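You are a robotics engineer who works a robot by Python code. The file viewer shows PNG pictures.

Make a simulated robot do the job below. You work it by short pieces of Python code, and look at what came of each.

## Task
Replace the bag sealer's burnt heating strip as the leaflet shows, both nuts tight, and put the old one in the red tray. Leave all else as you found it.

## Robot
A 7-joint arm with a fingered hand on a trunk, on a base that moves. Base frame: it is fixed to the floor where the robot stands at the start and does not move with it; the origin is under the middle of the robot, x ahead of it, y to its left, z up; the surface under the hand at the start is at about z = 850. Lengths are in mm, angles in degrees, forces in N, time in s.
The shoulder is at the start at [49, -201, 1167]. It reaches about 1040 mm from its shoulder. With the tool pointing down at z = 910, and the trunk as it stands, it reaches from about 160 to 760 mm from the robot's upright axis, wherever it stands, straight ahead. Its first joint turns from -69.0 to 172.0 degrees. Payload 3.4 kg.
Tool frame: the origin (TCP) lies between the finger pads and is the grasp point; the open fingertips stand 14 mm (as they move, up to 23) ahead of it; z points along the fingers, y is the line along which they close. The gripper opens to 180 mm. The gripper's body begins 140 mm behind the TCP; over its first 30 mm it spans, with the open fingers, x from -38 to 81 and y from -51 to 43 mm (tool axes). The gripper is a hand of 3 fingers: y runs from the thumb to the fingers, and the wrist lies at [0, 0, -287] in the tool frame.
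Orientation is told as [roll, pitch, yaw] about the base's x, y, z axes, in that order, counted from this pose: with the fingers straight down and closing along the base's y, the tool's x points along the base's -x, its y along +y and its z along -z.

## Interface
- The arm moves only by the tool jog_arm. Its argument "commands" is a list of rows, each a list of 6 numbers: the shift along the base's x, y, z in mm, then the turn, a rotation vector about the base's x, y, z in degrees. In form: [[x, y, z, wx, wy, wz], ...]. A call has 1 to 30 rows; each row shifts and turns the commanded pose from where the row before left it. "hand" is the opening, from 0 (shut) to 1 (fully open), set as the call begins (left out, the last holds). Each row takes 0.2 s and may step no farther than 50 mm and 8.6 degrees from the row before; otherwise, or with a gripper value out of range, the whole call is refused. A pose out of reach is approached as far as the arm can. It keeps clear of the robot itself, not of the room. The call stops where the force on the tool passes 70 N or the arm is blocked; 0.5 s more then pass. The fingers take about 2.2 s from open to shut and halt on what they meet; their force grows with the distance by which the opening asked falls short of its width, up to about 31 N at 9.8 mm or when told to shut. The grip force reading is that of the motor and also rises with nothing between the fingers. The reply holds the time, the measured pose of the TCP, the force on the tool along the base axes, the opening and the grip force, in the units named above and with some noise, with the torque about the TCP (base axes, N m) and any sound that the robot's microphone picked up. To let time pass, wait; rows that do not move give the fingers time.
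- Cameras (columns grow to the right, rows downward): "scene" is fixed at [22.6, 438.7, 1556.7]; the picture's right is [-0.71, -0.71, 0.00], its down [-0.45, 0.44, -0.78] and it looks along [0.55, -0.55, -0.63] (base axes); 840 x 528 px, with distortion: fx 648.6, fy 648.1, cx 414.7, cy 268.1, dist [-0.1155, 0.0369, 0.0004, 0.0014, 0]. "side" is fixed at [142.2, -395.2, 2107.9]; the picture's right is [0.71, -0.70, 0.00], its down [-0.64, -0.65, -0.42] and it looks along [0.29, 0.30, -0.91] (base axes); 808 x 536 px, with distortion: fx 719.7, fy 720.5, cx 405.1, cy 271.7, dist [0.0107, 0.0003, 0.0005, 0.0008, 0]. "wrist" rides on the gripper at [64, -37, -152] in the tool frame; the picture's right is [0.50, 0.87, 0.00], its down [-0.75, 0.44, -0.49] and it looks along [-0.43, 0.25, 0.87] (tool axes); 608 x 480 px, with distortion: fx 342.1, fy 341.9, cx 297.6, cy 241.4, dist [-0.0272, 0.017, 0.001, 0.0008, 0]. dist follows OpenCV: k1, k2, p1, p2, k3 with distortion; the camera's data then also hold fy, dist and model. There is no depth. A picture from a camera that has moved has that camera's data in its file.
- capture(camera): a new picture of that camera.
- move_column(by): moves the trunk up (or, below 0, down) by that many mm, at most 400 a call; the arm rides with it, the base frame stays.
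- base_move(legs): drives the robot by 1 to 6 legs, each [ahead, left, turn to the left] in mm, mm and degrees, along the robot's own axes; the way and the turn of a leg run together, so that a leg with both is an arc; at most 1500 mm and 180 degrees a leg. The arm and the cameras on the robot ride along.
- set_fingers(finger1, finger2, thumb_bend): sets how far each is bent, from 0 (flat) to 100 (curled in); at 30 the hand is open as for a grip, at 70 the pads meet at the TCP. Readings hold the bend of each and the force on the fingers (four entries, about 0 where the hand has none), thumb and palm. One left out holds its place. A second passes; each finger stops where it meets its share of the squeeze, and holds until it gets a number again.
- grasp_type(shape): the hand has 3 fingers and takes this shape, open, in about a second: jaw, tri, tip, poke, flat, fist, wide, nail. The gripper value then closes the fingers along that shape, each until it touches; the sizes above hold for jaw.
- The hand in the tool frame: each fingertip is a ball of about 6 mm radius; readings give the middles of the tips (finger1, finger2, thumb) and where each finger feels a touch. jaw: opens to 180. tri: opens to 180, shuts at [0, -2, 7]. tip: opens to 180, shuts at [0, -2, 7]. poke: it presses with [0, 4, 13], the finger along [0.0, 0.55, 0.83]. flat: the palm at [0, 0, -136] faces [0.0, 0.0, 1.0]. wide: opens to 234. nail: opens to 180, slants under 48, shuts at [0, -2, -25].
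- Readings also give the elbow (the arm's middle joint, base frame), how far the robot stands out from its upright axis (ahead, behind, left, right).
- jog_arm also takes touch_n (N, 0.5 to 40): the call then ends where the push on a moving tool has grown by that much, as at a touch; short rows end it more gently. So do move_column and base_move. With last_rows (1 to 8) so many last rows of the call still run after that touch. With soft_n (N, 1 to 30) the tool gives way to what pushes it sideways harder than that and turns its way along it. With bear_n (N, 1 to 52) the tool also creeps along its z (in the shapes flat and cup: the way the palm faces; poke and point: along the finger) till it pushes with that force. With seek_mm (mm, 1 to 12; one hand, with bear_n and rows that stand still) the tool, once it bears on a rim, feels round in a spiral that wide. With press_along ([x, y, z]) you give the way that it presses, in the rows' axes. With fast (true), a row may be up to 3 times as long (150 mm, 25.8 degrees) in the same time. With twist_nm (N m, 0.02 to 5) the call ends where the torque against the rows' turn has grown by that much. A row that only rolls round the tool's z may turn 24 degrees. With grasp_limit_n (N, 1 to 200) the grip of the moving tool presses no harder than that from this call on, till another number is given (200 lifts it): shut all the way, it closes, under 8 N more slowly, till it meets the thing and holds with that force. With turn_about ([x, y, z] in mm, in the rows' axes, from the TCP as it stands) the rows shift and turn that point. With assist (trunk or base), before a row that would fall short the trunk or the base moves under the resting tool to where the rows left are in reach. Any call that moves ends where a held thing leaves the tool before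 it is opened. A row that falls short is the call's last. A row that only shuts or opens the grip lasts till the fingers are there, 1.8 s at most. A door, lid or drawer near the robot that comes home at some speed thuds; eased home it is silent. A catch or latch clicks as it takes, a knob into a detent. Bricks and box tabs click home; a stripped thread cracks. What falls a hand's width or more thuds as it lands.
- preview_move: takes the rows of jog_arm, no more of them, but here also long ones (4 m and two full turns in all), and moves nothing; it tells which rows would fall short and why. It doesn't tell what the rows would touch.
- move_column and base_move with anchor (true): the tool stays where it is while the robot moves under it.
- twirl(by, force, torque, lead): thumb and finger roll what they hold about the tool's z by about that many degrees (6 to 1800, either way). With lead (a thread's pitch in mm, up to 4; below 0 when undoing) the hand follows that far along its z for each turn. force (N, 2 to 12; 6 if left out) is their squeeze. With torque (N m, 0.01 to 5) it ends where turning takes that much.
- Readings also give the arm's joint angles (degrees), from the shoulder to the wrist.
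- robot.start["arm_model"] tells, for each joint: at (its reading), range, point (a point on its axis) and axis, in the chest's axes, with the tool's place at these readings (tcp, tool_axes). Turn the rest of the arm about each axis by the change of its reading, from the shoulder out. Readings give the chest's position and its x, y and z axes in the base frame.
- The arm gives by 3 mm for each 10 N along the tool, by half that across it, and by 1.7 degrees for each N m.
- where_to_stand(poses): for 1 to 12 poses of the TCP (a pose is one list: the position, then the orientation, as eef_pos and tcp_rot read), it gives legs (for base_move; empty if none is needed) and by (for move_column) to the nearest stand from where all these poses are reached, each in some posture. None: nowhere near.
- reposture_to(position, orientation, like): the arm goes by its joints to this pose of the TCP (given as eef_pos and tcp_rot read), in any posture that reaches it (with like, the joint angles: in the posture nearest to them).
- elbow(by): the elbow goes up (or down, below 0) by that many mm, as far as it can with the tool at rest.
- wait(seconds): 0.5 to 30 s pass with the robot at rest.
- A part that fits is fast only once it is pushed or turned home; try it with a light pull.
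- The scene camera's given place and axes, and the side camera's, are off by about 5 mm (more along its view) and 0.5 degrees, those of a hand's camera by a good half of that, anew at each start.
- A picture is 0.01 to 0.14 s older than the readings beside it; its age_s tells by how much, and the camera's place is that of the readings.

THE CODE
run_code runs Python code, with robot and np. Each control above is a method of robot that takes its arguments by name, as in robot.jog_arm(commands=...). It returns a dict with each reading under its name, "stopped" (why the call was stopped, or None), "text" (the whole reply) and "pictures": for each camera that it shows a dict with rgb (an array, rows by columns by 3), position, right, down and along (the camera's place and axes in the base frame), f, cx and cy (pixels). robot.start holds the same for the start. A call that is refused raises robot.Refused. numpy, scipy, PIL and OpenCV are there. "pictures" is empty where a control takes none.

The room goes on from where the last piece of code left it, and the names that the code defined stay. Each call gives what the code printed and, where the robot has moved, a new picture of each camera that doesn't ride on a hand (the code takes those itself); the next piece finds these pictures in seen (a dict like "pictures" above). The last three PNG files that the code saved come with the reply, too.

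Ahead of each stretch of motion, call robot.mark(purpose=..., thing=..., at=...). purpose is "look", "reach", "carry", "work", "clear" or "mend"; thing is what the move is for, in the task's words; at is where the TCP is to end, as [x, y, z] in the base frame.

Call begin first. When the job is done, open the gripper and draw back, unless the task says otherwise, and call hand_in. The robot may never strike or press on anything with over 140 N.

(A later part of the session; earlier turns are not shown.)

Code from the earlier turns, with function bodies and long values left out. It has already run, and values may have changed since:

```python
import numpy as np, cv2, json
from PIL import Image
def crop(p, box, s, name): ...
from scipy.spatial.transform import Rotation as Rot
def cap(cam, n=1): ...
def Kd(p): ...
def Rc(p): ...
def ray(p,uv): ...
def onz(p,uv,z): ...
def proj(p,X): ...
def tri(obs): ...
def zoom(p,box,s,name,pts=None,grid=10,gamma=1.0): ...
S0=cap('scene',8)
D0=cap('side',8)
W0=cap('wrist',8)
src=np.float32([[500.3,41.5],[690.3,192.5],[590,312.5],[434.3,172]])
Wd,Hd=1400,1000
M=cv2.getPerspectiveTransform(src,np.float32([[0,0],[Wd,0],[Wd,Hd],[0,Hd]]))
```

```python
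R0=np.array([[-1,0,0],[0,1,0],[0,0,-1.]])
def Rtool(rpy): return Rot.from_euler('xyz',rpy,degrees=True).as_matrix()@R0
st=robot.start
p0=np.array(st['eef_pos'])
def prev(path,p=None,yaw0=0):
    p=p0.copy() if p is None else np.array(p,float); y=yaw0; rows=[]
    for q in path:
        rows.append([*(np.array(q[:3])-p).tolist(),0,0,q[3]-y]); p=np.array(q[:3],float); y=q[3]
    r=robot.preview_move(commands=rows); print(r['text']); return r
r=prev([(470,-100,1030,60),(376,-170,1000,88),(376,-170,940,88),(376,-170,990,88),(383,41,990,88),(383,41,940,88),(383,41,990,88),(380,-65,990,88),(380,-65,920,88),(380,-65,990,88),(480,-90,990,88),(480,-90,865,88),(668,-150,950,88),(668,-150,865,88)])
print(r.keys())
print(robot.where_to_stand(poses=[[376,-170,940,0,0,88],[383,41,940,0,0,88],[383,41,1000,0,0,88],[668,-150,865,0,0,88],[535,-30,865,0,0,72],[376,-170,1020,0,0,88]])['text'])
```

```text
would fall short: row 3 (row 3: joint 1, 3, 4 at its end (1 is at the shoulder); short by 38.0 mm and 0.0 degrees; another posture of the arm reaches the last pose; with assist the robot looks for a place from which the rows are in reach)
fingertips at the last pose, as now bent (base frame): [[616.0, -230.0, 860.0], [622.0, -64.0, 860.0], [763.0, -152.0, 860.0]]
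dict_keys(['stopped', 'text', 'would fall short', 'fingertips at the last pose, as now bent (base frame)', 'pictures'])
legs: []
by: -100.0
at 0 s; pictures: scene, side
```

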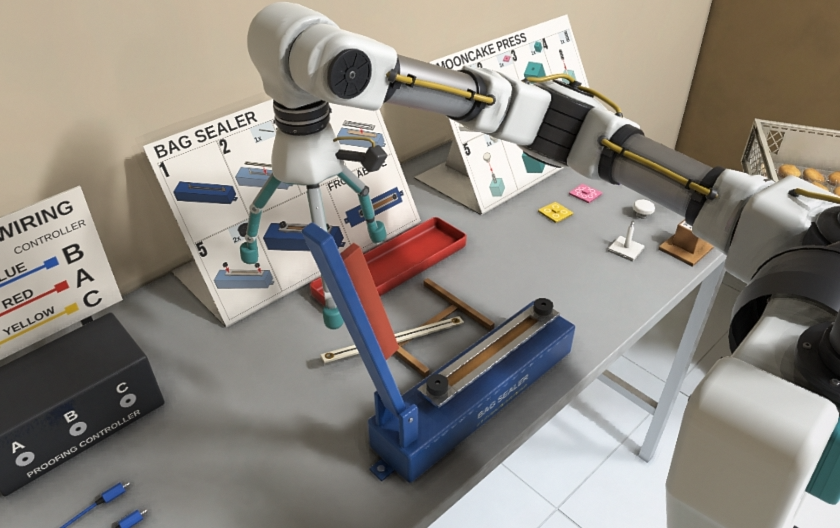

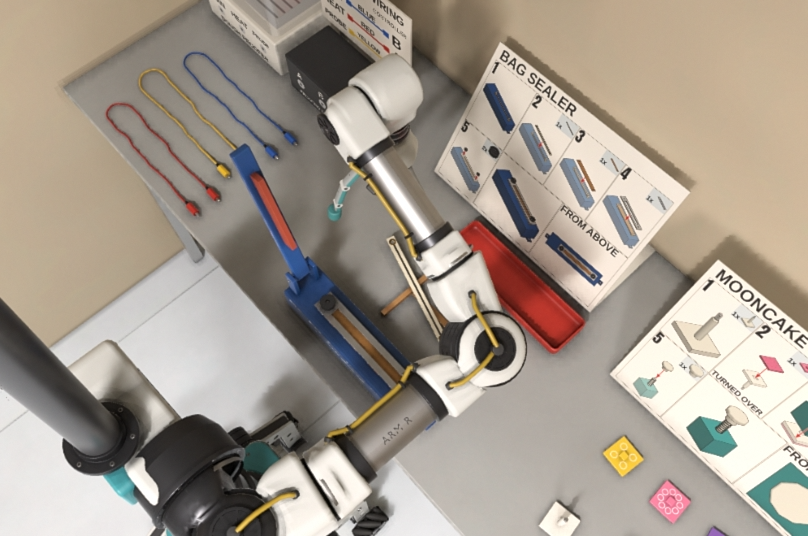

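```python
am=st['arm_model']; q0=np.array(am['at']); rng=np.array(am['range']); PT=np.array(am['point']); AX=np.array(am['axis']); AX/=np.linalg.norm(AX,axis=1)[:,None]
TA=np.array(am['tool_axes']).T
Cp=np.array(st['chest position']); Cr=np.array(st['chest axes']).T
def fk(q,Cp=Cp,Cr=Cr,allp=False):
    R=np.eye(3);t=np.zeros(3);pts=[]
    for i in range(7):
        pts.append(R@PT[i]+t)
        Ri=Rot.from_rotvec(AX[i]*np.radians(q[i]-q0[i])).as_matrix()
        t=t+R@(PT[i]-Ri@PT[i]);R=R@Ri
    p=Cr@(R@np.array(am['tcp'])+t)+Cp; Rt=Cr@R@TA
    if allp: return p,Rt,[Cr@x+Cp for x in pts]
    return p,Rt
print(fk(q0,allp=True))
from scipy.optimize import least_squares
mid=rng.mean(1); half=(rng[:,1]-rng[:,0])/2
def ik(p,yaw,qi,Cp_):
    Rt=Rtool([0,0,yaw])
    def f(q):
        a,b=fk(q,Cp_)
        return np.r_[a-p,300*Rot.from_matrix(b@Rt.T).as_rotvec(),2*((q-mid)/half)**3]
    r=least_squares(f,np.clip(qi,rng[:,0]+.01,rng[:,1]-.01),bounds=(rng[:,0],rng[:,1]),max_nfev=60)
    return r.x,np.linalg.norm(r.fun[:6])
targets=[(470,-100,1030,60),(376,-170,1010,88),(376,-170,935,88),(383,41,935,88),(383,41,1000,88),(480,-90,865,88),(668,-150,865,88),(535,-30,865,72)]
for d in [(0,0,0),(0,0,-100),(0,0,150),(-100,0,0),(-100,0,150),(-150,0,100),(0,120,100),(-100,100,100)]:
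    q=q0.copy();print(d)
    for t in targets:
        q,e=ik(np.array(t[:3],float),t[3],q,Cp+np.array(d))
        print('   ',t,np.round(q),round(e,1),'margin',np.round(np.min(np.minimum(q-rng[:,0],rng[:,1]-q))), 'elbow',np.round(fk(q,Cp+np.array(d),allp=True)[2][3]))
```

```text
(array([ 562.95,   68.86, 1041.52]), array([[-1., -0.,  0.],
       [ 0.,  1., -0.],
       [-0., -0., -1.]]), [array([  49.67, -125.7 , 1167.21]), array([  49.69, -200.6 , 1167.25]), array([ 163.22, -221.2 , 1165.88]), array([ 433.61, -240.82, 1176.34]), array([ 475.3 , -141.92, 1225.53]), array([ 562.08,   69.18, 1328.73]), array([ 562.3 ,   69.09, 1273.74])])
(0, 0, 0)
    (470, -100, 1030, 60) [123.  42. -95. 125. 114. -90. -69.] 0.0 margin 19.0 elbow [ 322. -437. 1306.]
    (376, -170, 1010, 88) [123.  59. -91. 144. 117. -92. -93.] 0.0 margin 0.0 elbow [ 249. -514. 1272.]
    (376, -170, 935, 88) [ 159.   34. -147.  144.  120.  -50. -106.] 12.2 margin 0.0 elbow [ 220. -404. 1448.]
    (383, 41, 935, 88) [115.  23. -97. 133. 104. -79. -70.] 0.0 margin 11.0 elbow [ 397. -322. 1284.]
    (383, 41, 1000, 88) [121.  24. -91. 130. 114. -82. -73.] 0.0 margin 14.0 elbow [ 380. -325. 1323.]
    (480, -90, 865, 88) [ 102.   42. -100.  128.   91.  -82.  -92.] 0.0 margin 16.0 elbow [ 356. -434. 1199.]
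    (668, -150, 865, 88) [  99.   34.  -97.   90.   93.  -85. -122.] 0.0 margin 30.0 elbow [ 388. -387. 1183.]
    (535, -30, 865, 72) [ 102.   30. -100.  114.   93.  -82.  -79.] 0.0 margin 30.0 elbow [ 396. -367. 1203.]
(0, 0, -100)
    (470, -100, 1030, 60) [132.  40. -92. 116. 125. -97. -72.] 0.0 margin 18.0 elbow [ 304. -422. 1256.]
    (376, -170, 1010, 88) [ 133.   56.  -86.  134.  130. -100.  -96.] 0.0 margin 10.0 elbow [ 240. -501. 1217.]
    (376, -170, 935, 88) [126.  58. -90. 142. 121. -94. -94.] 0.0 margin 2.0 elbow [ 246. -512. 1184.]
    (383, 41, 935, 88) [124.  24. -88. 128. 118. -85. -75.] 0.0 margin 16.0 elbow [ 371. -326. 1241.]
    (383, 41, 1000, 88) [128.  24. -84. 122. 126. -90. -78.] 0.0 margin 22.0 elbow [ 354. -325. 1269.]
    (480, -90, 865, 88) [115.  41. -98. 126. 105. -86. -95.] 0.0 margin 18.0 elbow [ 342. -431. 1169.]
    (668, -150, 865, 88) [ 110.   33.  -98.   88.  102.  -90. -124.] 0.0 margin 25.0 elbow [ 382. -382. 1146.]
    (535, -30, 865, 72) [114.  30. -98. 113. 105. -85. -81.] 0.0 margin 30.0 elbow [ 383. -365. 1173.]
(0, 0, 150)
    (470, -100, 1030, 60) [ 105.   44. -100.  130.   93.  -83.  -64.] 0.0 margin 14.0 elbow [ 346. -444. 1359.]
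    (376, -170, 1010, 88) [ 143.   38. -147.  144.  100.  -50.  -95.] 19.5 margin 0.0 elbow [ 281. -425. 1530.]
    (376, -170, 935, 88) [  45.   52.  -57.  144.   66. -107.  -99.] 7.7 margin 0.0 elbow [ 227. -489. 1132.]
    (383, 41, 935, 88) [  93.   22. -105.  132.   77.  -79.  -67.] 0.0 margin 12.0 elbow [ 417. -319. 1295.]
    (383, 41, 1000, 88) [ 103.   22. -103.  134.   89.  -78.  -67.] 0.0 margin 10.0 elbow [ 415. -319. 1361.]
    (480, -90, 865, 88) [ 79.  40. -99. 122.  69. -80. -94.] 0.0 margin 22.0 elbow [ 349. -426. 1225.]
    (668, -150, 865, 88) [  82.   31.  -94.   84.   80.  -78. -124.] 0.0 margin 37.0 elbow [ 386. -372. 1234.]
    (535, -30, 865, 72) [ 82.  29. -99. 108.  73. -79. -80.] 0.0 margin 36.0 elbow [ 390. -360. 1230.]
(-100, 0, 0)
    (470, -100, 1030, 60) [120.  35. -98. 106. 111. -91. -81.] 0.0 margin 24.0 elbow [ 254. -397. 1301.]
    (376, -170, 1010, 88) [ 121.   52.  -96.  127.  110.  -92. -104.] 0.0 margin 17.0 elbow [ 187. -485. 1275.]
    (376, -170, 935, 88) [ 111.   54.  -98.  131.  100.  -88. -102.] 0.0 margin 13.0 elbow [ 196. -491. 1232.]
    (383, 41, 935, 88) [112.  22. -98. 117. 103. -82. -85.] 0.0 margin 27.0 elbow [ 305. -316. 1265.]
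    (383, 41, 1000, 88) [118.  22. -95. 114. 111. -85. -87.] 0.0 margin 30.0 elbow [ 291. -315. 1306.]
    (480, -90, 865, 88) [ 101.   35.  -99.  108.   92.  -83. -105.] 0.0 margin 32.0 elbow [ 281. -397. 1195.]
    (668, -150, 865, 88) [  95.   18.  -93.   55.   92.  -88. -141.] 0.0 margin 27.0 elbow [ 326. -287. 1166.]
    (535, -30, 865, 72) [100.  23. -98.  92.  94. -83. -93.] 0.0 margin 32.0 elbow [ 315. -323. 1192.]
(-100, 0, 150)
    (470, -100, 1030, 60) [103.  37. -99. 111.  94. -83. -77.] 0.0 margin 32.0 elbow [ 273. -409. 1355.]
    (376, -170, 1010, 88) [ 100.   54.  -98.  131.   89.  -85. -101.] 0.0 margin 13.0 elbow [ 202. -493. 1331.]
    (376, -170, 935, 88) [  87.   53.  -97.  129.   77.  -82. -101.] 0.0 margin 15.0 elbow [ 202. -490. 1277.]
    (383, 41, 935, 88) [  93.   22. -102.  116.   82.  -79.  -83.] 0.0 margin 28.0 elbow [ 318. -314. 1294.]
    (383, 41, 1000, 88) [ 102.   22. -101.  118.   91.  -80.  -83.] 0.0 margin 26.0 elbow [ 317. -316. 1351.]
    (480, -90, 865, 88) [  82.   34.  -98.  103.   75.  -78. -107.] 0.0 margin 37.0 elbow [ 278. -387. 1234.]
    (668, -150, 865, 88) [  81.   12.  -89.   44.   82.  -79. -146.] 0.0 margin 26.0 elbow [ 321. -251. 1225.]
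    (535, -30, 865, 72) [ 82.  21. -96.  86.  78. -79. -95.] 0.0 margin 36.0 elbow [ 309. -311. 1229.]
(-150, 0, 100)
    (470, -100, 1030, 60) [108.  33. -99.  99. 100. -86. -85.] 0.0 margin 29.0 elbow [ 234. -382. 1335.]
    (376, -170, 1010, 88) [ 107.   50.  -99.  122.   96.  -86. -107.] 0.0 margin 22.0 elbow [ 168. -474. 1317.]
    (376, -170, 935, 88) [  96.   50.  -98.  121.   86.  -83. -106.] 0.0 margin 23.0 elbow [ 172. -474. 1266.]
    (383, 41, 935, 88) [  99.   20. -100.  108.   90.  -80.  -90.] 0.0 margin 35.0 elbow [ 271. -305. 1283.]
    (383, 41, 1000, 88) [106.  20. -99. 109.  98. -82. -91.] 0.0 margin 33.0 elbow [ 266. -305. 1332.]
    (480, -90, 865, 88) [  88.   30.  -97.   94.   83.  -80. -113.] 0.0 margin 35.0 elbow [ 245. -366. 1220.]
    (668, -150, 865, 88) [  87.    1.  -93.   20.   90.  -79. -158.] 17.4 margin 14.0 elbow [ 281. -176. 1209.]
    (535, -30, 865, 72) [  88.   17.  -95.   76.   84.  -81. -102.] 0.0 margin 34.0 elbow [ 273. -282. 1212.]
(0, 120, 100)
    (470, -100, 1030, 60) [110.  61. -97. 132.  99. -89. -80.] 0.0 margin 12.0 elbow [ 259. -402. 1316.]
    (376, -170, 1010, 88) [ 154.   71. -147.  144.  101.  -77. -115.] 11.2 margin 0.0 elbow [ 146. -439. 1374.]
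    (376, -170, 935, 88) [  23.   59.  -17.  144.   75. -115. -118.] 9.6 margin 0.0 elbow [ 140. -407. 1082.]
    (383, 41, 935, 88) [  98.   43. -102.  144.   83.  -82.  -77.] 0.0 margin 0.0 elbow [ 351. -322. 1274.]
    (383, 41, 1000, 88) [ 112.   43. -103.  144.   97.  -80.  -79.] 0.3 margin 0.0 elbow [ 342. -320. 1349.]
    (480, -90, 865, 88) [  82.   58.  -95.  128.   75.  -82. -107.] 0.0 margin 16.0 elbow [ 274. -390. 1212.]
    (668, -150, 865, 88) [  86.   43.  -93.   86.   84.  -80. -134.] 0.0 margin 35.0 elbow [ 348. -321. 1217.]
    (535, -30, 865, 72) [ 86.  46. -97. 117.  78. -81. -89.] 0.0 margin 27.0 elbow [ 337. -334. 1216.]
(-100, 100, 100)
    (470, -100, 1030, 60) [109.  49. -99. 112.  98. -88. -87.] 0.0 margin 27.0 elbow [ 220. -370. 1326.]
    (376, -170, 1010, 88) [ 104.   67.  -95.  130.   95.  -90. -115.] 0.0 margin 14.0 elbow [ 128. -442. 1293.]
    (376, -170, 935, 88) [  91.   67.  -93.  130.   84.  -86. -115.] 0.0 margin 14.0 elbow [ 129. -442. 1252.]
    (383, 41, 935, 88) [  99.   37. -101.  126.   87.  -81.  -89.] 0.0 margin 18.0 elbow [ 276. -307. 1279.]
    (383, 41, 1000, 88) [ 108.   37. -100.  126.   96.  -82.  -90.] 0.0 margin 18.0 elbow [ 270. -307. 1330.]
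    (480, -90, 865, 88) [  87.   46.  -96.  108.   80.  -80. -115.] 0.0 margin 35.0 elbow [ 235. -357. 1219.]
    (668, -150, 865, 88) [  86.   23.  -90.   50.   85.  -82. -151.] 0.0 margin 21.0 elbow [ 311. -223. 1206.]
    (535, -30, 865, 72) [  88.   34.  -96.   95.   83.  -80. -100.] 0.0 margin 35.0 elbow [ 282. -290. 1218.]
at 0 s; pictures: none, as the robot has not moved
```

```python
LOG=[]; last=dict(st)
def show(r,full=False):
    global last
    if 'eef_pos' in r: last=r; LOG.append({k:v for k,v in r.items() if k!='pictures'})
    if full: print(r['text']); return r
    print('t',r.get('time_s'),'pos',r.get('eef_pos'),'rot',r.get('tcp_rot'),'F',r.get('force'),'T',r.get('ft_torque'),'w',r.get('width'),'g',r.get('gripper_force'),'stopped',r.get('stopped'))
    print('   tips',r.get('fingertips'),'ff',r.get('finger forces'))
    known=('time_s','eef_pos','tcp_rot','force:','ft_torque','width','gripper_force','shape','bend','finger forces','fingertips','joint angles','elbow','trunk travel','robot x','stands out','chest')
    for l in r['text'].split('\n'):
        if l and not l.startswith(known): print('   >>',l)
    return r
def pos(): return np.array(last['eef_pos'],float)
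def rpy(): return np.array(last['tcp_rot'],float)
def mkrows(pts,rot=(0,0,0),vmax=35,wmax=7.5,rnd=15,nmin=1):
    # pts: way points (absolute, first = start); corners rounded; eased speed
    pts=[np.array(p,float) for p in pts]
    P=[pts[0]]
    for i in range(1,len(pts)-1):
        a,b,c=pts[i-1],pts[i],pts[i+1]
        la,lc=np.linalg.norm(a-b),np.linalg.norm(c-b)
        r_=min(rnd,la/2,lc/2)
        s=b+(a-b)/la*r_; e=b+(c-b)/lc*r_
        for t in np.linspace(0,1,12): P.append((1-t)**2*s+2*t*(1-t)*b+t*t*e)
    P.append(pts[-1]); P=np.array(P)
    L=np.r_[0,np.cumsum(np.linalg.norm(np.diff(P,axis=0),axis=1))]
    rot=np.array(rot,float)
    for n in range(nmin,31):
        w=np.minimum(1,np.minimum(np.arange(n)+1,n-np.arange(n))/2.5); w=w/w.sum()
        if w.max()*L[-1]<=vmax and w.max()*np.linalg.norm(rot)<=wmax: break
    u=np.r_[0,np.cumsum(w)]
    Q=np.array([np.interp(u*L[-1],L+np.arange(len(L))*1e-9,P[:,k]) for k in range(3)]).T
    return [[*map(float,Q[i+1]-Q[i]),*map(float,rot*w[i])] for i in range(n)]
def rotto(t):
    return Rot.from_matrix(Rtool(t)@Rtool(rpy()).T).as_rotvec(degrees=True)
def go(*pts,to=None,vmax=35,rnd=15,nmin=1,extra=0,**kw):
    rows=mkrows([pos(),*pts],(0,0,0) if to is None else rotto(to),vmax=vmax,rnd=rnd,nmin=nmin)+[[0]*6]*extra
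    return show(robot.jog_arm(commands=rows,**kw))
WP={}
def wcap(name,n=6):
    p=cap('wrist',n); p['tcp']=pos(); p['rpy']=rpy(); p['tips']=np.array(last['fingertips']); WP[name]=p; return p
robot.mark(purpose='reach',thing='right nut',at=[376,-170,942])
show(robot.grasp_type(shape='tip'))
go((575,-100,1020),to=(0,0,88.2),hand=0.28)
print(last['joint angles'],last['chest position'])
W1=wcap('w1'); zoom(W1,(0,0,608,480),2,'a.png',grid=50)
```

```text
t 0.9 pos [566.0, 66.7, 1037.7] rot [0.1, 0.0, 0.0] F [0.3, -0.1, 0.3] T [-0.02, 0.0, -0.04] w 180.2 g 0.2 stopped None
   tips [[83.6, 48.1, 7.3], [-82.6, 47.7, 7.1], [-0.1, -96.5, 6.4]] ff [0.1, 0.1, 0.0, 0.0, 0.0, 0.0]
t 5.0 pos [573.3, -99.4, 1021.0] rot [0.2, -0.2, 88.2] F [-0.4, 0.0, -0.3] T [0.02, 0.01, -0.01] w 50.0 g 0.0 stopped None
   tips [[27.9, 14.8, 6.9], [-27.6, 16.4, 6.3], [-0.1, -32.3, 7.0]] ff [0.1, 0.0, 0.0, 0.0, 0.1, 0.0]
   >> joints allow a turn about the tool's z of: [310.0, -60.0]
[106.5, 35.3, -81.2, 106.3, 102.9, -101.9, -105.2] [33.3, -4.4, 1166.7]
at 5 s; pictures: scene, side, a.png
```

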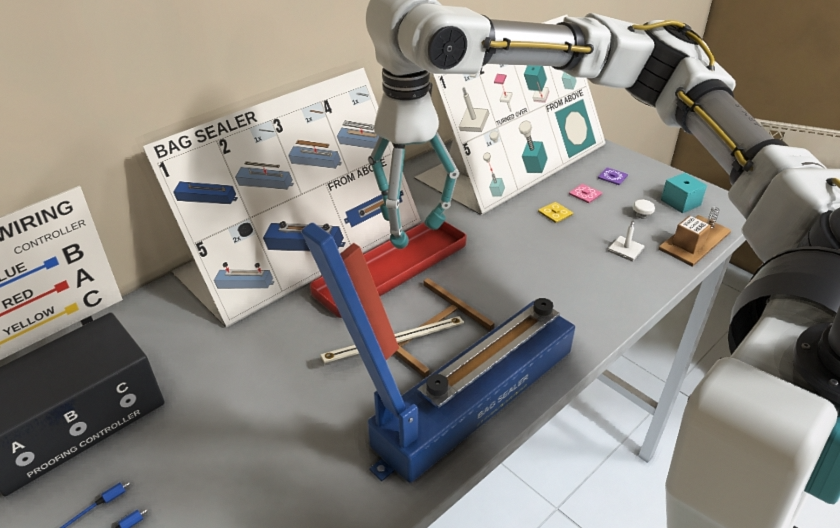

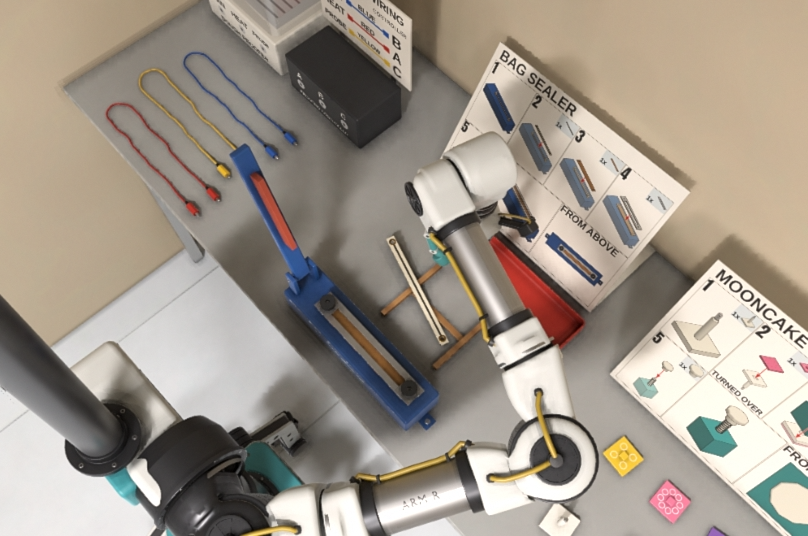

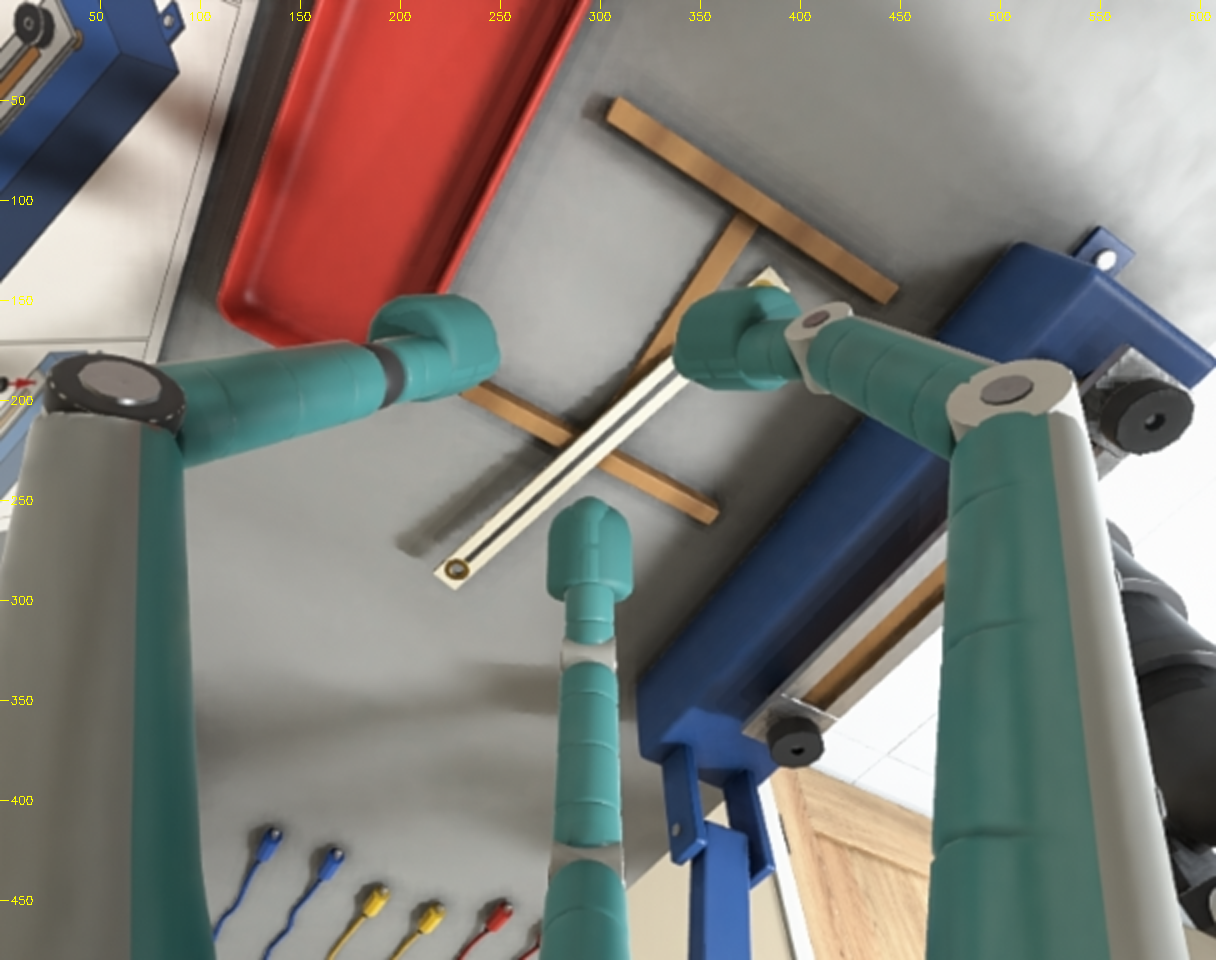

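```python
S1=cap('scene',6); D1=cap('side',6)
zoom(S1,(350,90,480,270),6,'b.png')
show(robot.base_move(legs=[[-90,0,0]]),True)
W2=wcap('w2'); zoom(W2,(0,0,608,480),2,'a.png',grid=50)
S2=cap('scene',6); D2=cap('side',6)
print(S2['position'],D2['position'])
```

```text
time_s: 6.3
eef_pos: [481.9, -99.5, 1022.9]
tcp_rot: [0.2, -0.2, 88.2]
force: [-0.6, 0.3, -0.1]
ft_torque: [0.04, -0.05, 0.01]
width: 49.9
gripper_force: 0.1
shape: tip
bend: [59.0, 59.0, 59.0]
finger forces: [0.0, 0.1, 0.0, 0.0, 0.0, 0.0]
fingertips: [[27.9, 14.8, 6.9], [-27.6, 16.4, 6.3], [-0.1, -32.3, 7.0]]
joint angles: [106.5, 35.3, -81.1, 106.3, 102.9, -101.9, -105.2]
elbow: [283.6, -400.3, 1232.1]
trunk travel left (down, up): [-273.0, 270.0]
robot x, y, heading: [-93.5, 1.9, -0.0]
stands out: [653.0, 265.0, 238.0, 473.0]
chest position: [-58.4, -3.8, 1166.8]
chest axes: [[0.9948, 0.0002, -0.1014], [0.0002, 1.0, 0.0035], [0.1014, -0.0035, 0.9948]]
[  22.6  438.7 1556.7] [ 142.2 -395.2 2107.9]
at 6 s; pictures: scene, side, b.png, a.png
```

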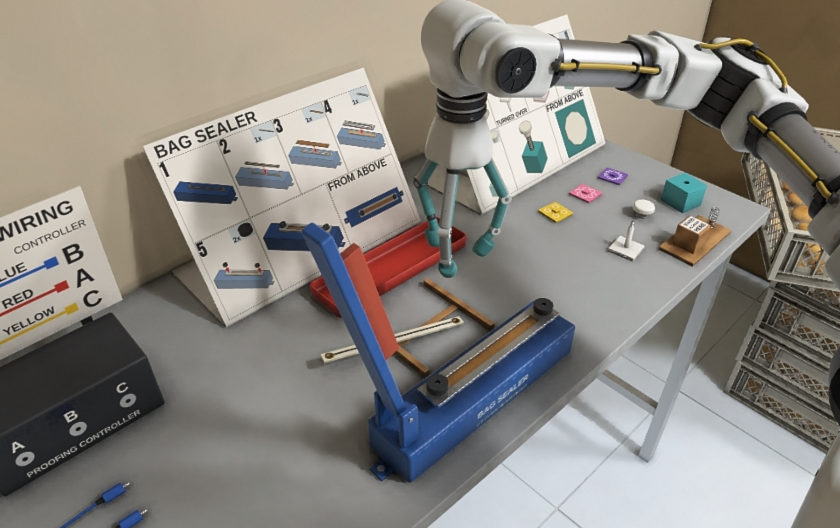

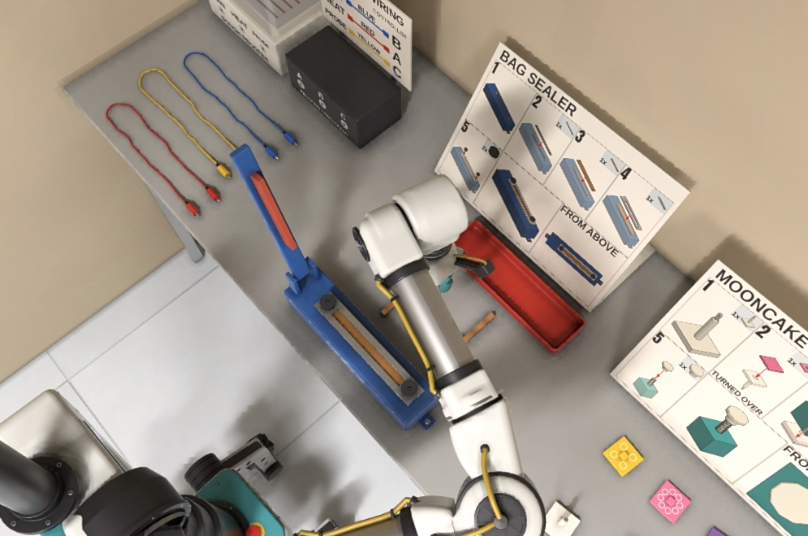

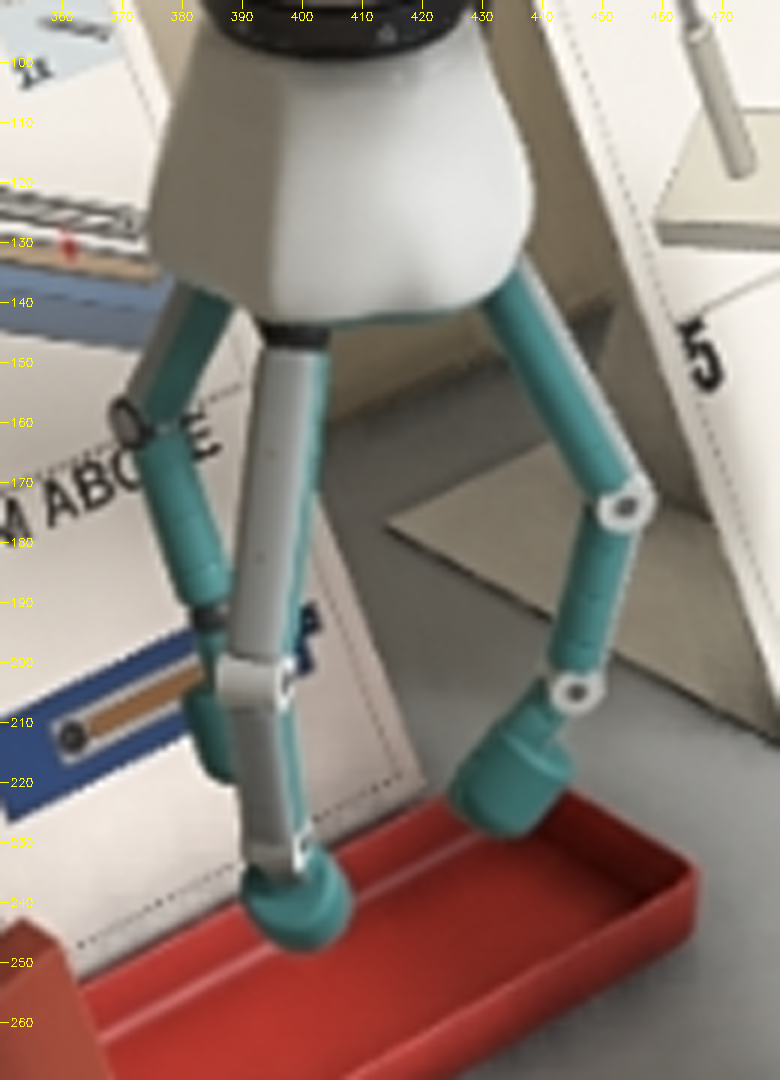

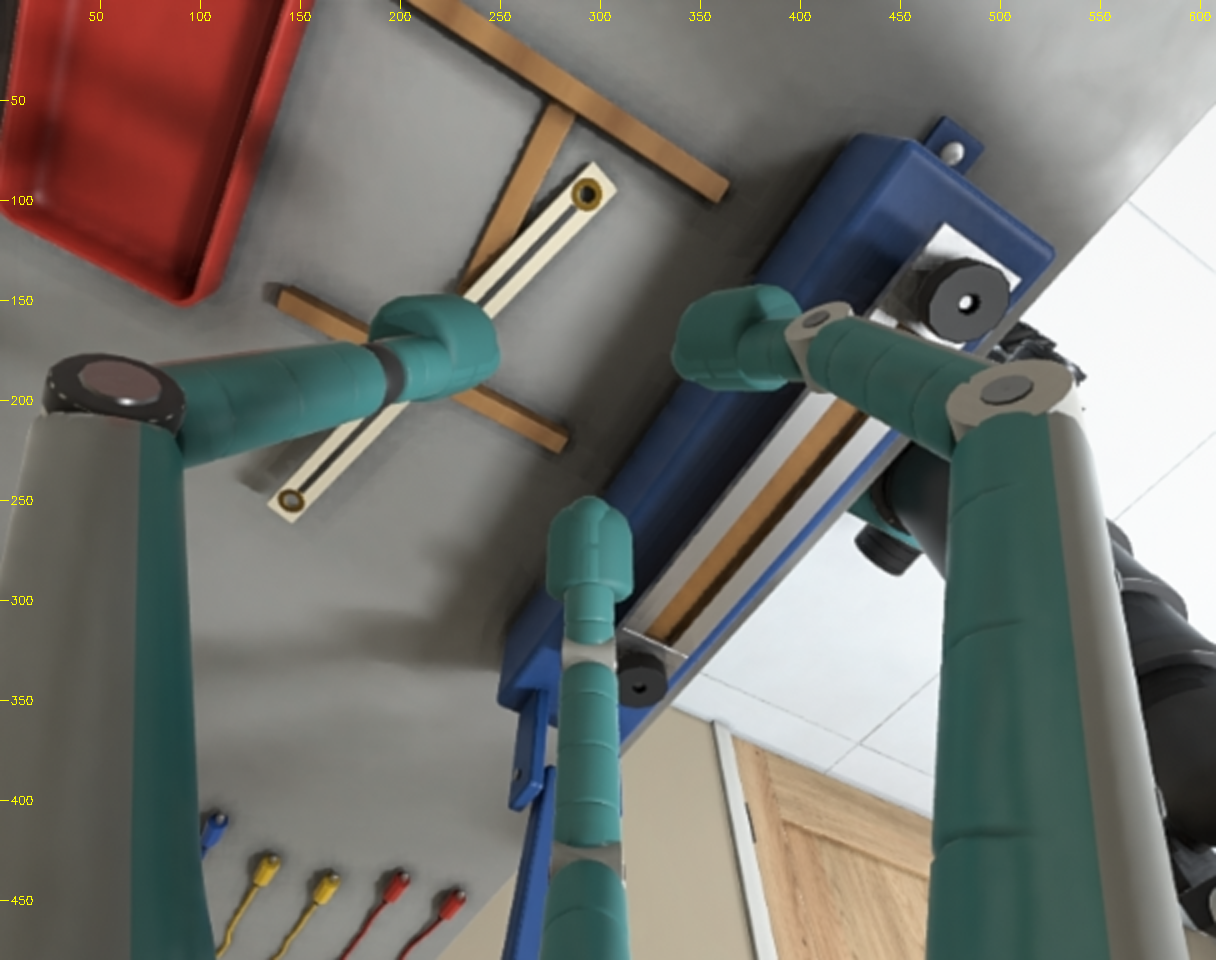

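```python
def multi(items,name,cols=3):
    ims=[zoom(p,(u-h,v-h,u+h,v+h),s,None,pts=pts,gamma=g) for p,(u,v),h,s,pts,g in items]
    H=max(i.shape[0] for i in ims);W=max(i.shape[1] for i in ims)
    rows=(len(ims)+cols-1)//cols
    out=np.zeros((rows*(H+4),cols*(W+4),3),np.uint8)
    for k,i in enumerate(ims): out[(k//cols)*(H+4):(k//cols)*(H+4)+i.shape[0],(k%cols)*(W+4):(k%cols)*(W+4)+i.shape[1]]=i
    Image.fromarray(out).save(name)
multi([(W1,(572,205),35,7,None,.6),(W2,(480,148),35,7,None,.6),(D1,(408,387),20,12,None,.6),(W1,(398,368),25,10,None,.6),(W2,(320,338),25,10,None,.6),(D1,(327,301),20,12,None,.6)],'a.png')
multi([(W1,(228,284),20,12,None,1),(W2,(145,250),20,12,None,1),(W2,(293,97),20,12,None,1),(D1,(441,341),20,12,None,1),(W1,(553,128),20,12,None,1),(W2,(476,76),20,12,None,1)],'b.png')
```

```text
at 6 s; pictures: a.png, b.png
```

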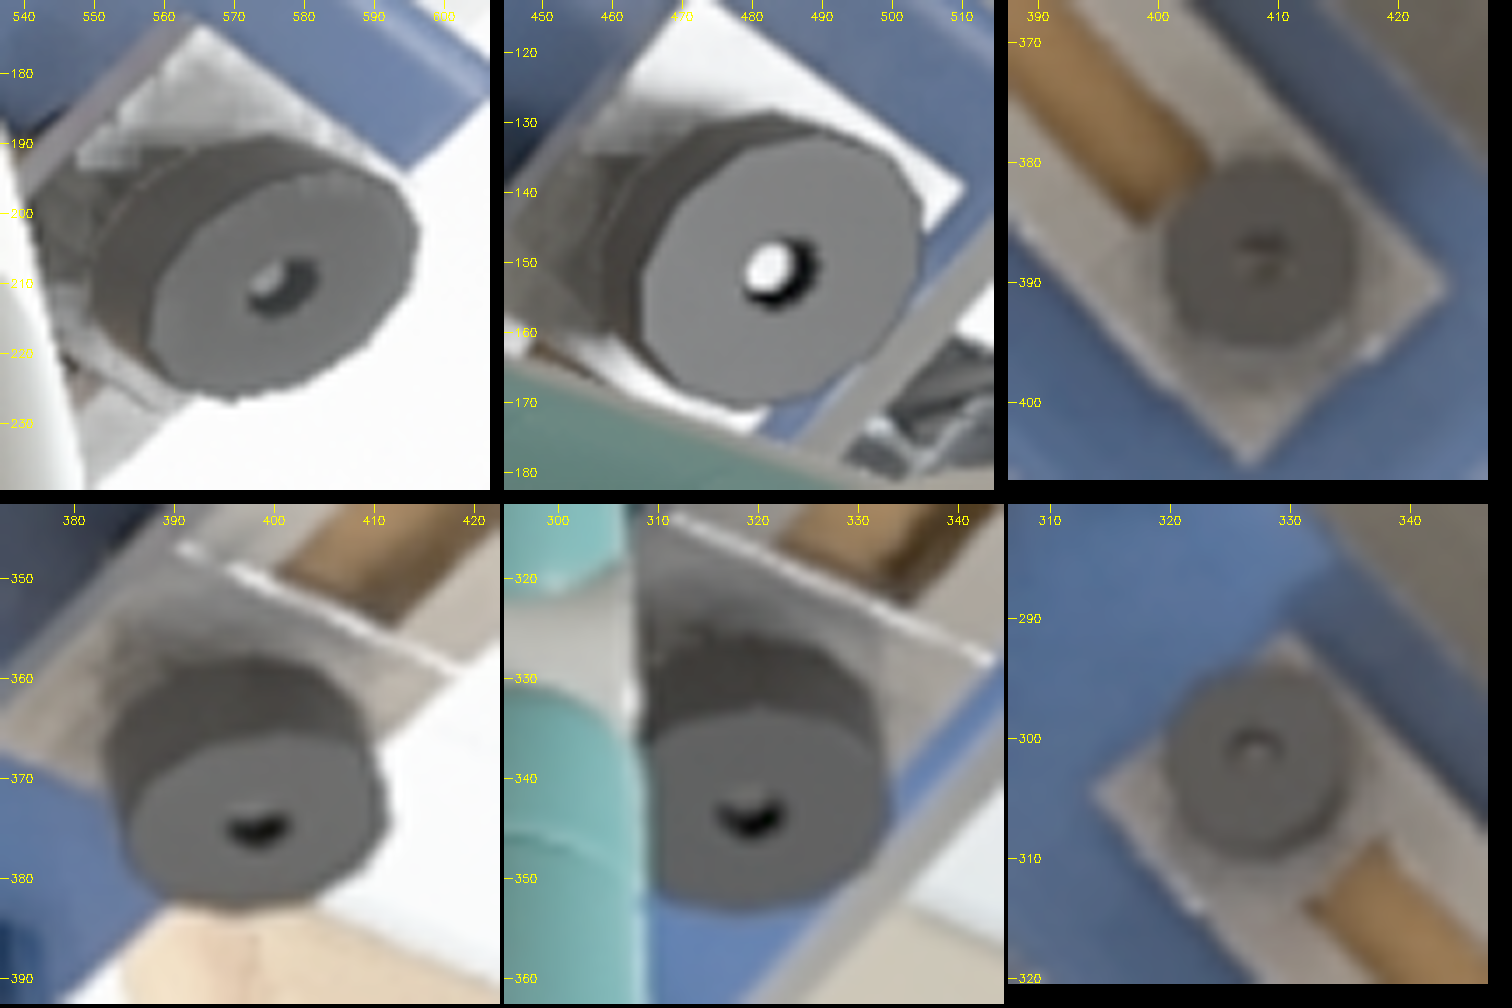

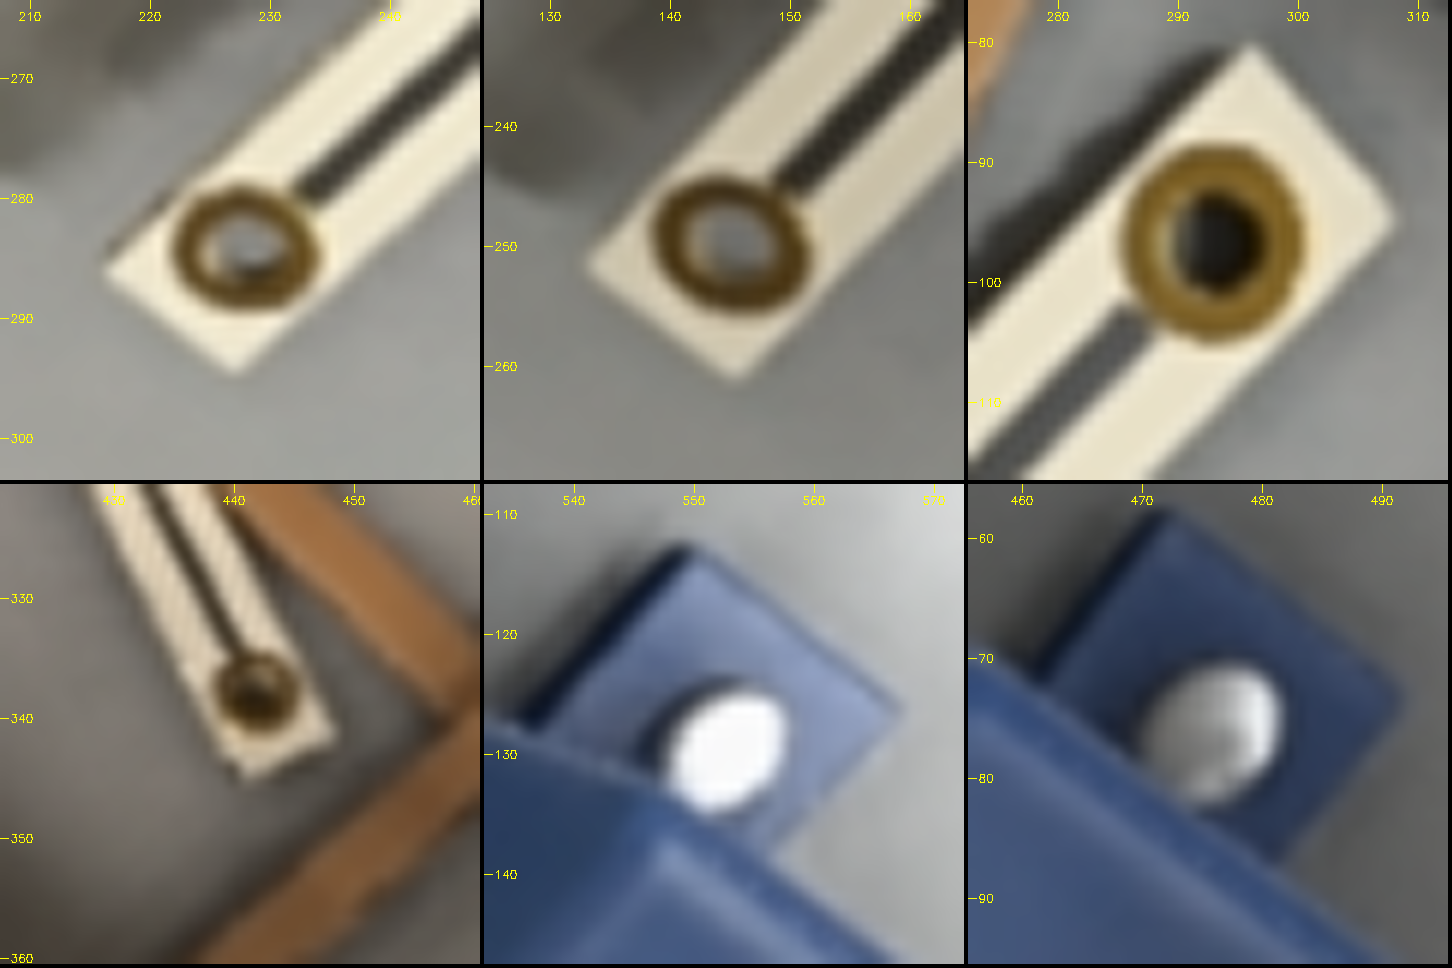

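```python
OBS={'nutB':[(S0,(543,303.7)),(D1,(408.6,387.3)),(W1,(576.9,210.5)),(W2,(484.2,151.4))],
 'nutA':[(S0,(437,381.7)),(D1,(327.2,301)),(W1,(398.3,374.3)),(W2,(319.3,343.4))],
 'eyeH':[(S0,(328.7,355.2)),(D0,(392,241.2)),(W0,(299.3,138.7)),(W1,(228,284.2)),(W2,(145.1,249.8))],
 'eyeL':[(S0,(455.2,320.2)),(D1,(441.9,337.7)),(W2,(292.9,96.8))],
 'frB1':[(D1,(424.3,390.4)),(W1,(565,173))],
 'frB2':[(S0,(559,313)),(D1,(407.6,405.4)),(W2,(510.8,139.3))]}
for k,o in OBS.items():
    print(k,'all',tri(o),'fixed',tri(o[:2])[0], 'wrist',tri(o[2:]) if len(o)>3 else None)
print(onz(W2,(484.2,151.4),942),onz(W1,(576.9,210.5),942))
```

```text
nutB all (array([ 375.36, -170.81,  942.48]), [1.12, 1.87, 0.67, 2.04]) fixed [ 374.98 -169.04  943.16] wrist (array([ 377.63, -171.97,  945.41]), [0.76, 0.76])
nutA all (array([382.96,  40.41, 940.92]), [0.29, 0.75, 0.36, 0.86]) fixed [382.69  40.85 941.88] wrist (array([384.19,  38.62, 942.39]), [0.46, 0.46])
eyeH all (array([568.57,  69.33, 871.97]), [0.92, 1.87, 4.48, 0.96, 2.21]) fixed [568.62  70.75 872.59] wrist (array([568.13,  67.01, 874.5 ]), [3.66, 1.73, 2.16])
eyeL all (array([ 502.77, -129.97,  851.78]), [0.25, 1.6, 1.68]) fixed [ 501.94 -128.7   853.2 ] wrist None
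frB1 all (array([ 392.7 , -188.58,  927.09]), [0.19, 0.19]) fixed [ 392.7  -188.58  927.09] wrist None
frB2 all (array([ 355.86, -187.24,  926.27]), [1.67, 1.12, 1.77]) fixed [ 356.   -186.2   926.01] wrist None
[ 375.54 -172.81  942.  ] [ 374.2 -171.3  942. ]
at 6 s; pictures: none, as the robot has not moved
```

```python
robot.mark(purpose='reach',thing='right nut',at=[375.5,-171,944])
go((390,-162,1000),(375.5,-171,972),hand=0.25,to=(0,0,88.2),rnd=30)
print(last['joint angles'],last['chest position'])
W3=wcap('w3'); S3=cap('scene',6)
T=Rtool(rpy())
tipsB=pos()+W3['tips']@T.T
zoom(W3,(150,60,450,330),4,'a.png',pts=np.r_[proj(W3,tipsB),proj(W3,[[375.5,-171,942]])])
zoom(S3,(490,200,610,340),7,'b.png',pts=np.r_[proj(S3,tipsB),proj(S3,[[375.5,-171,942]])])
```

```text
t 8.1 pos [375.6, -171.4, 971.0] rot [-0.2, 0.1, 88.1] F [0.8, 0.2, -0.8] T [-0.01, 0.01, 0.01] w 44.3 g 0.0 stopped None
   tips [[24.4, 14.2, 6.6], [-25.6, 13.1, 7.1], [0.1, -29.6, 7.7]] ff [0.1, 0.0, 0.0, 0.0, 0.0, 0.1]
   >> joints allow a turn about the tool's z of: [270.0, -70.0]
[103.4, 53.4, -80.9, 131.4, 103.2, -98.5, -98.9] [-57.8, -5.0, 1165.3]
at 8 s; pictures: scene, side, a.png, b.png
```

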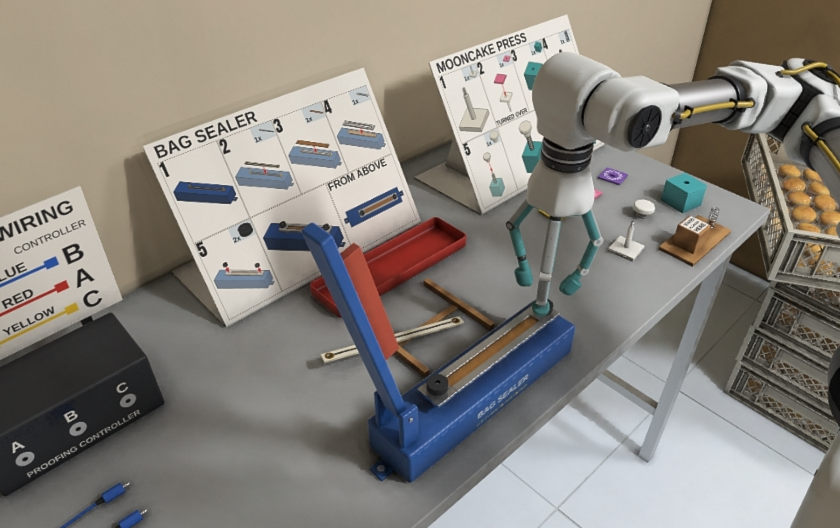

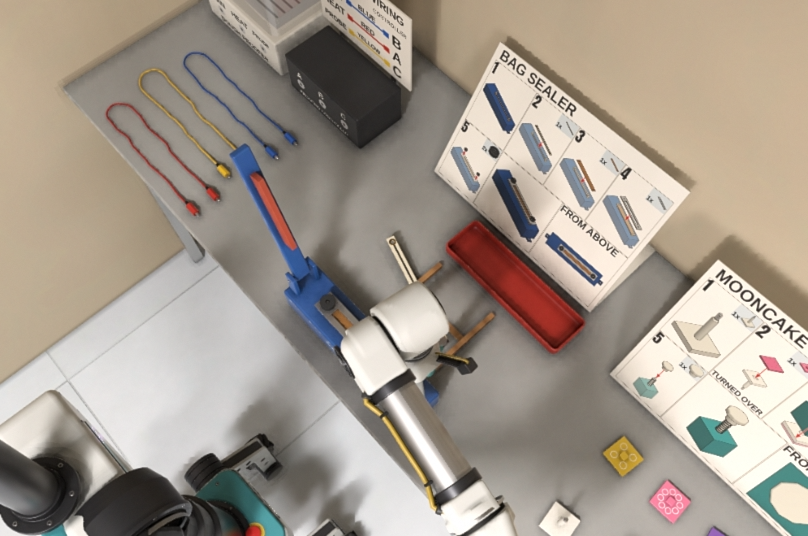

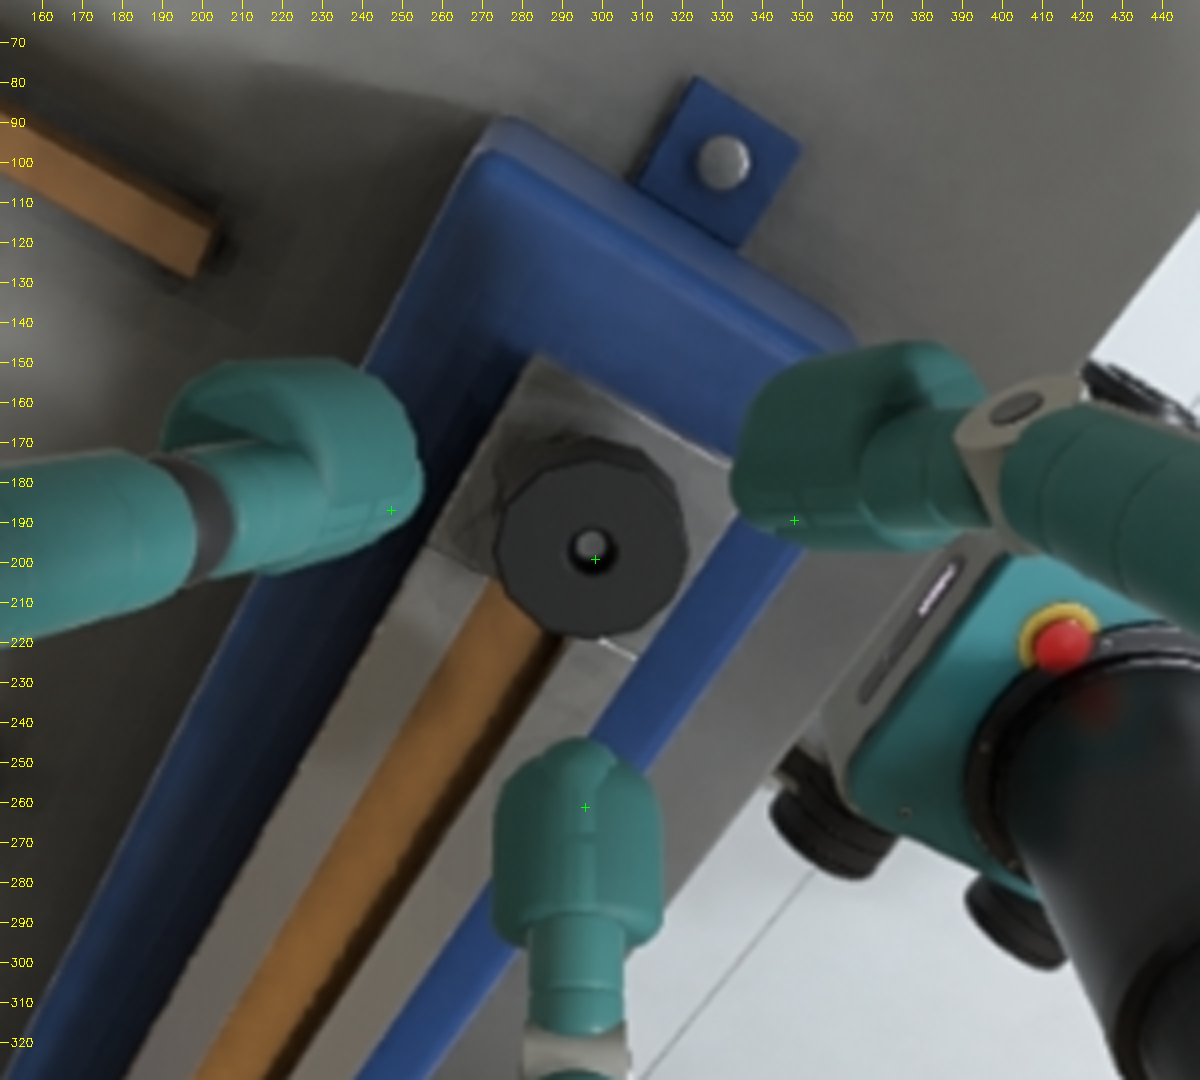

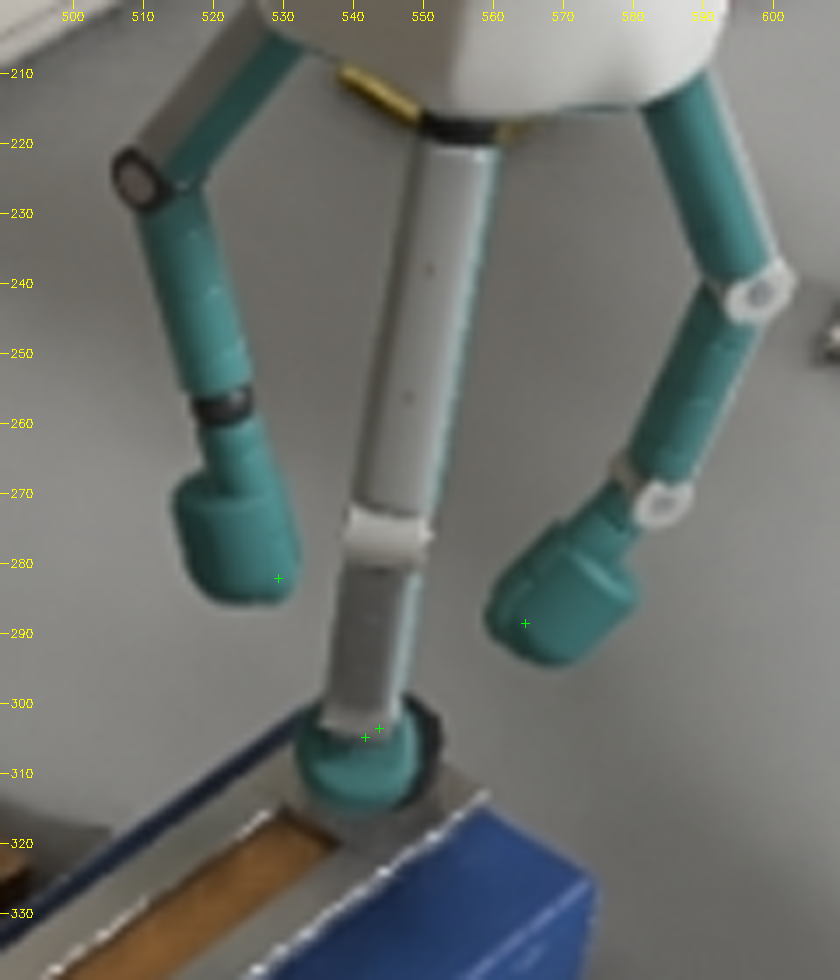

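```python
go((375,-169.7,944),vmax=12,touch_n=6)
W4=wcap('w4')
show(robot.jog_arm(commands=[[0]*6]*4,hand=0.0,grasp_limit_n=6),True)
W5=wcap('w5'); S5=cap('scene',6)
def circ(t):
    t=np.array(t)[:,:2]; A=np.c_[2*t,np.ones(3)]; s=np.linalg.solve(A,(t**2).sum(1)); return s[:2],np.sqrt(s[2]+s[:2]@s[:2])
print(circ(last['fingertips']))
def tipsb(): return pos()+np.array(last['fingertips'])@Rtool(rpy()).T
zoom(W5,(220,130,380,290),7,'a.png',pts=proj(W5,tipsb()))
zoom(S5,(500,240,600,340),8,'b.png',pts=proj(S5,tipsb()))
```

```text
t 9.6 pos [374.7, -168.6, 945.2] rot [-0.3, 0.2, 88.1] F [0.0, -0.3, -0.3] T [0.01, -0.03, 0.01] w 44.3 g 0.0 stopped None
   tips [[24.4, 14.2, 6.6], [-25.6, 13.1, 7.1], [0.1, -29.6, 7.7]] ff [0.0, 0.1, 0.1, 0.0, 0.0, 0.1]
   >> joints allow a turn about the tool's z of: [270.0, -70.0]
time_s: 11.1
eef_pos: [375.1, -168.6, 945.1]
tcp_rot: [-0.3, 0.2, 88.1]
force: [1.0, 0.6, 0.1]
mean force: [0.4, -0.11, 0.08]
ft_torque: [-0.02, -0.02, -0.03]
width: 20.6
gripper_force: 5.7
shape: tip
bend: [65.0, 64.0, 66.0]
finger forces: [5.1, 5.1, 0.0, 0.0, 6.5, 0.1]
fingertips: [[15.8, 9.2, 7.2], [-15.9, 10.5, 7.0], [0.4, -15.0, 6.0]]
touch: [[11.4, 8.0, 7.3], [-12.3, 7.9, 7.2], [-0.9, -10.7, 6.9]]
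joint angles: [100.5, 53.7, -82.4, 132.7, 99.3, -96.7, -98.5]
elbow: [212.2, -492.5, 1189.3]
joints allow a turn about the tool's z of: [270.0, -70.0]
trunk travel left (down, up): [-273.0, 270.0]
robot x, y, heading: [-93.3, 1.9, -0.0]
stands out: [536.0, 266.0, 238.0, 569.0]
chest position: [-57.6, -4.9, 1165.3]
chest axes: [[0.9947, 0.0004, -0.103], [0.0001, 1.0, 0.0044], [0.103, -0.0044, 0.9947]]
(array([-0.35,  2.48]), np.float64(17.49491311800386))
at 11 s; pictures: scene, side, a.png, b.png
```

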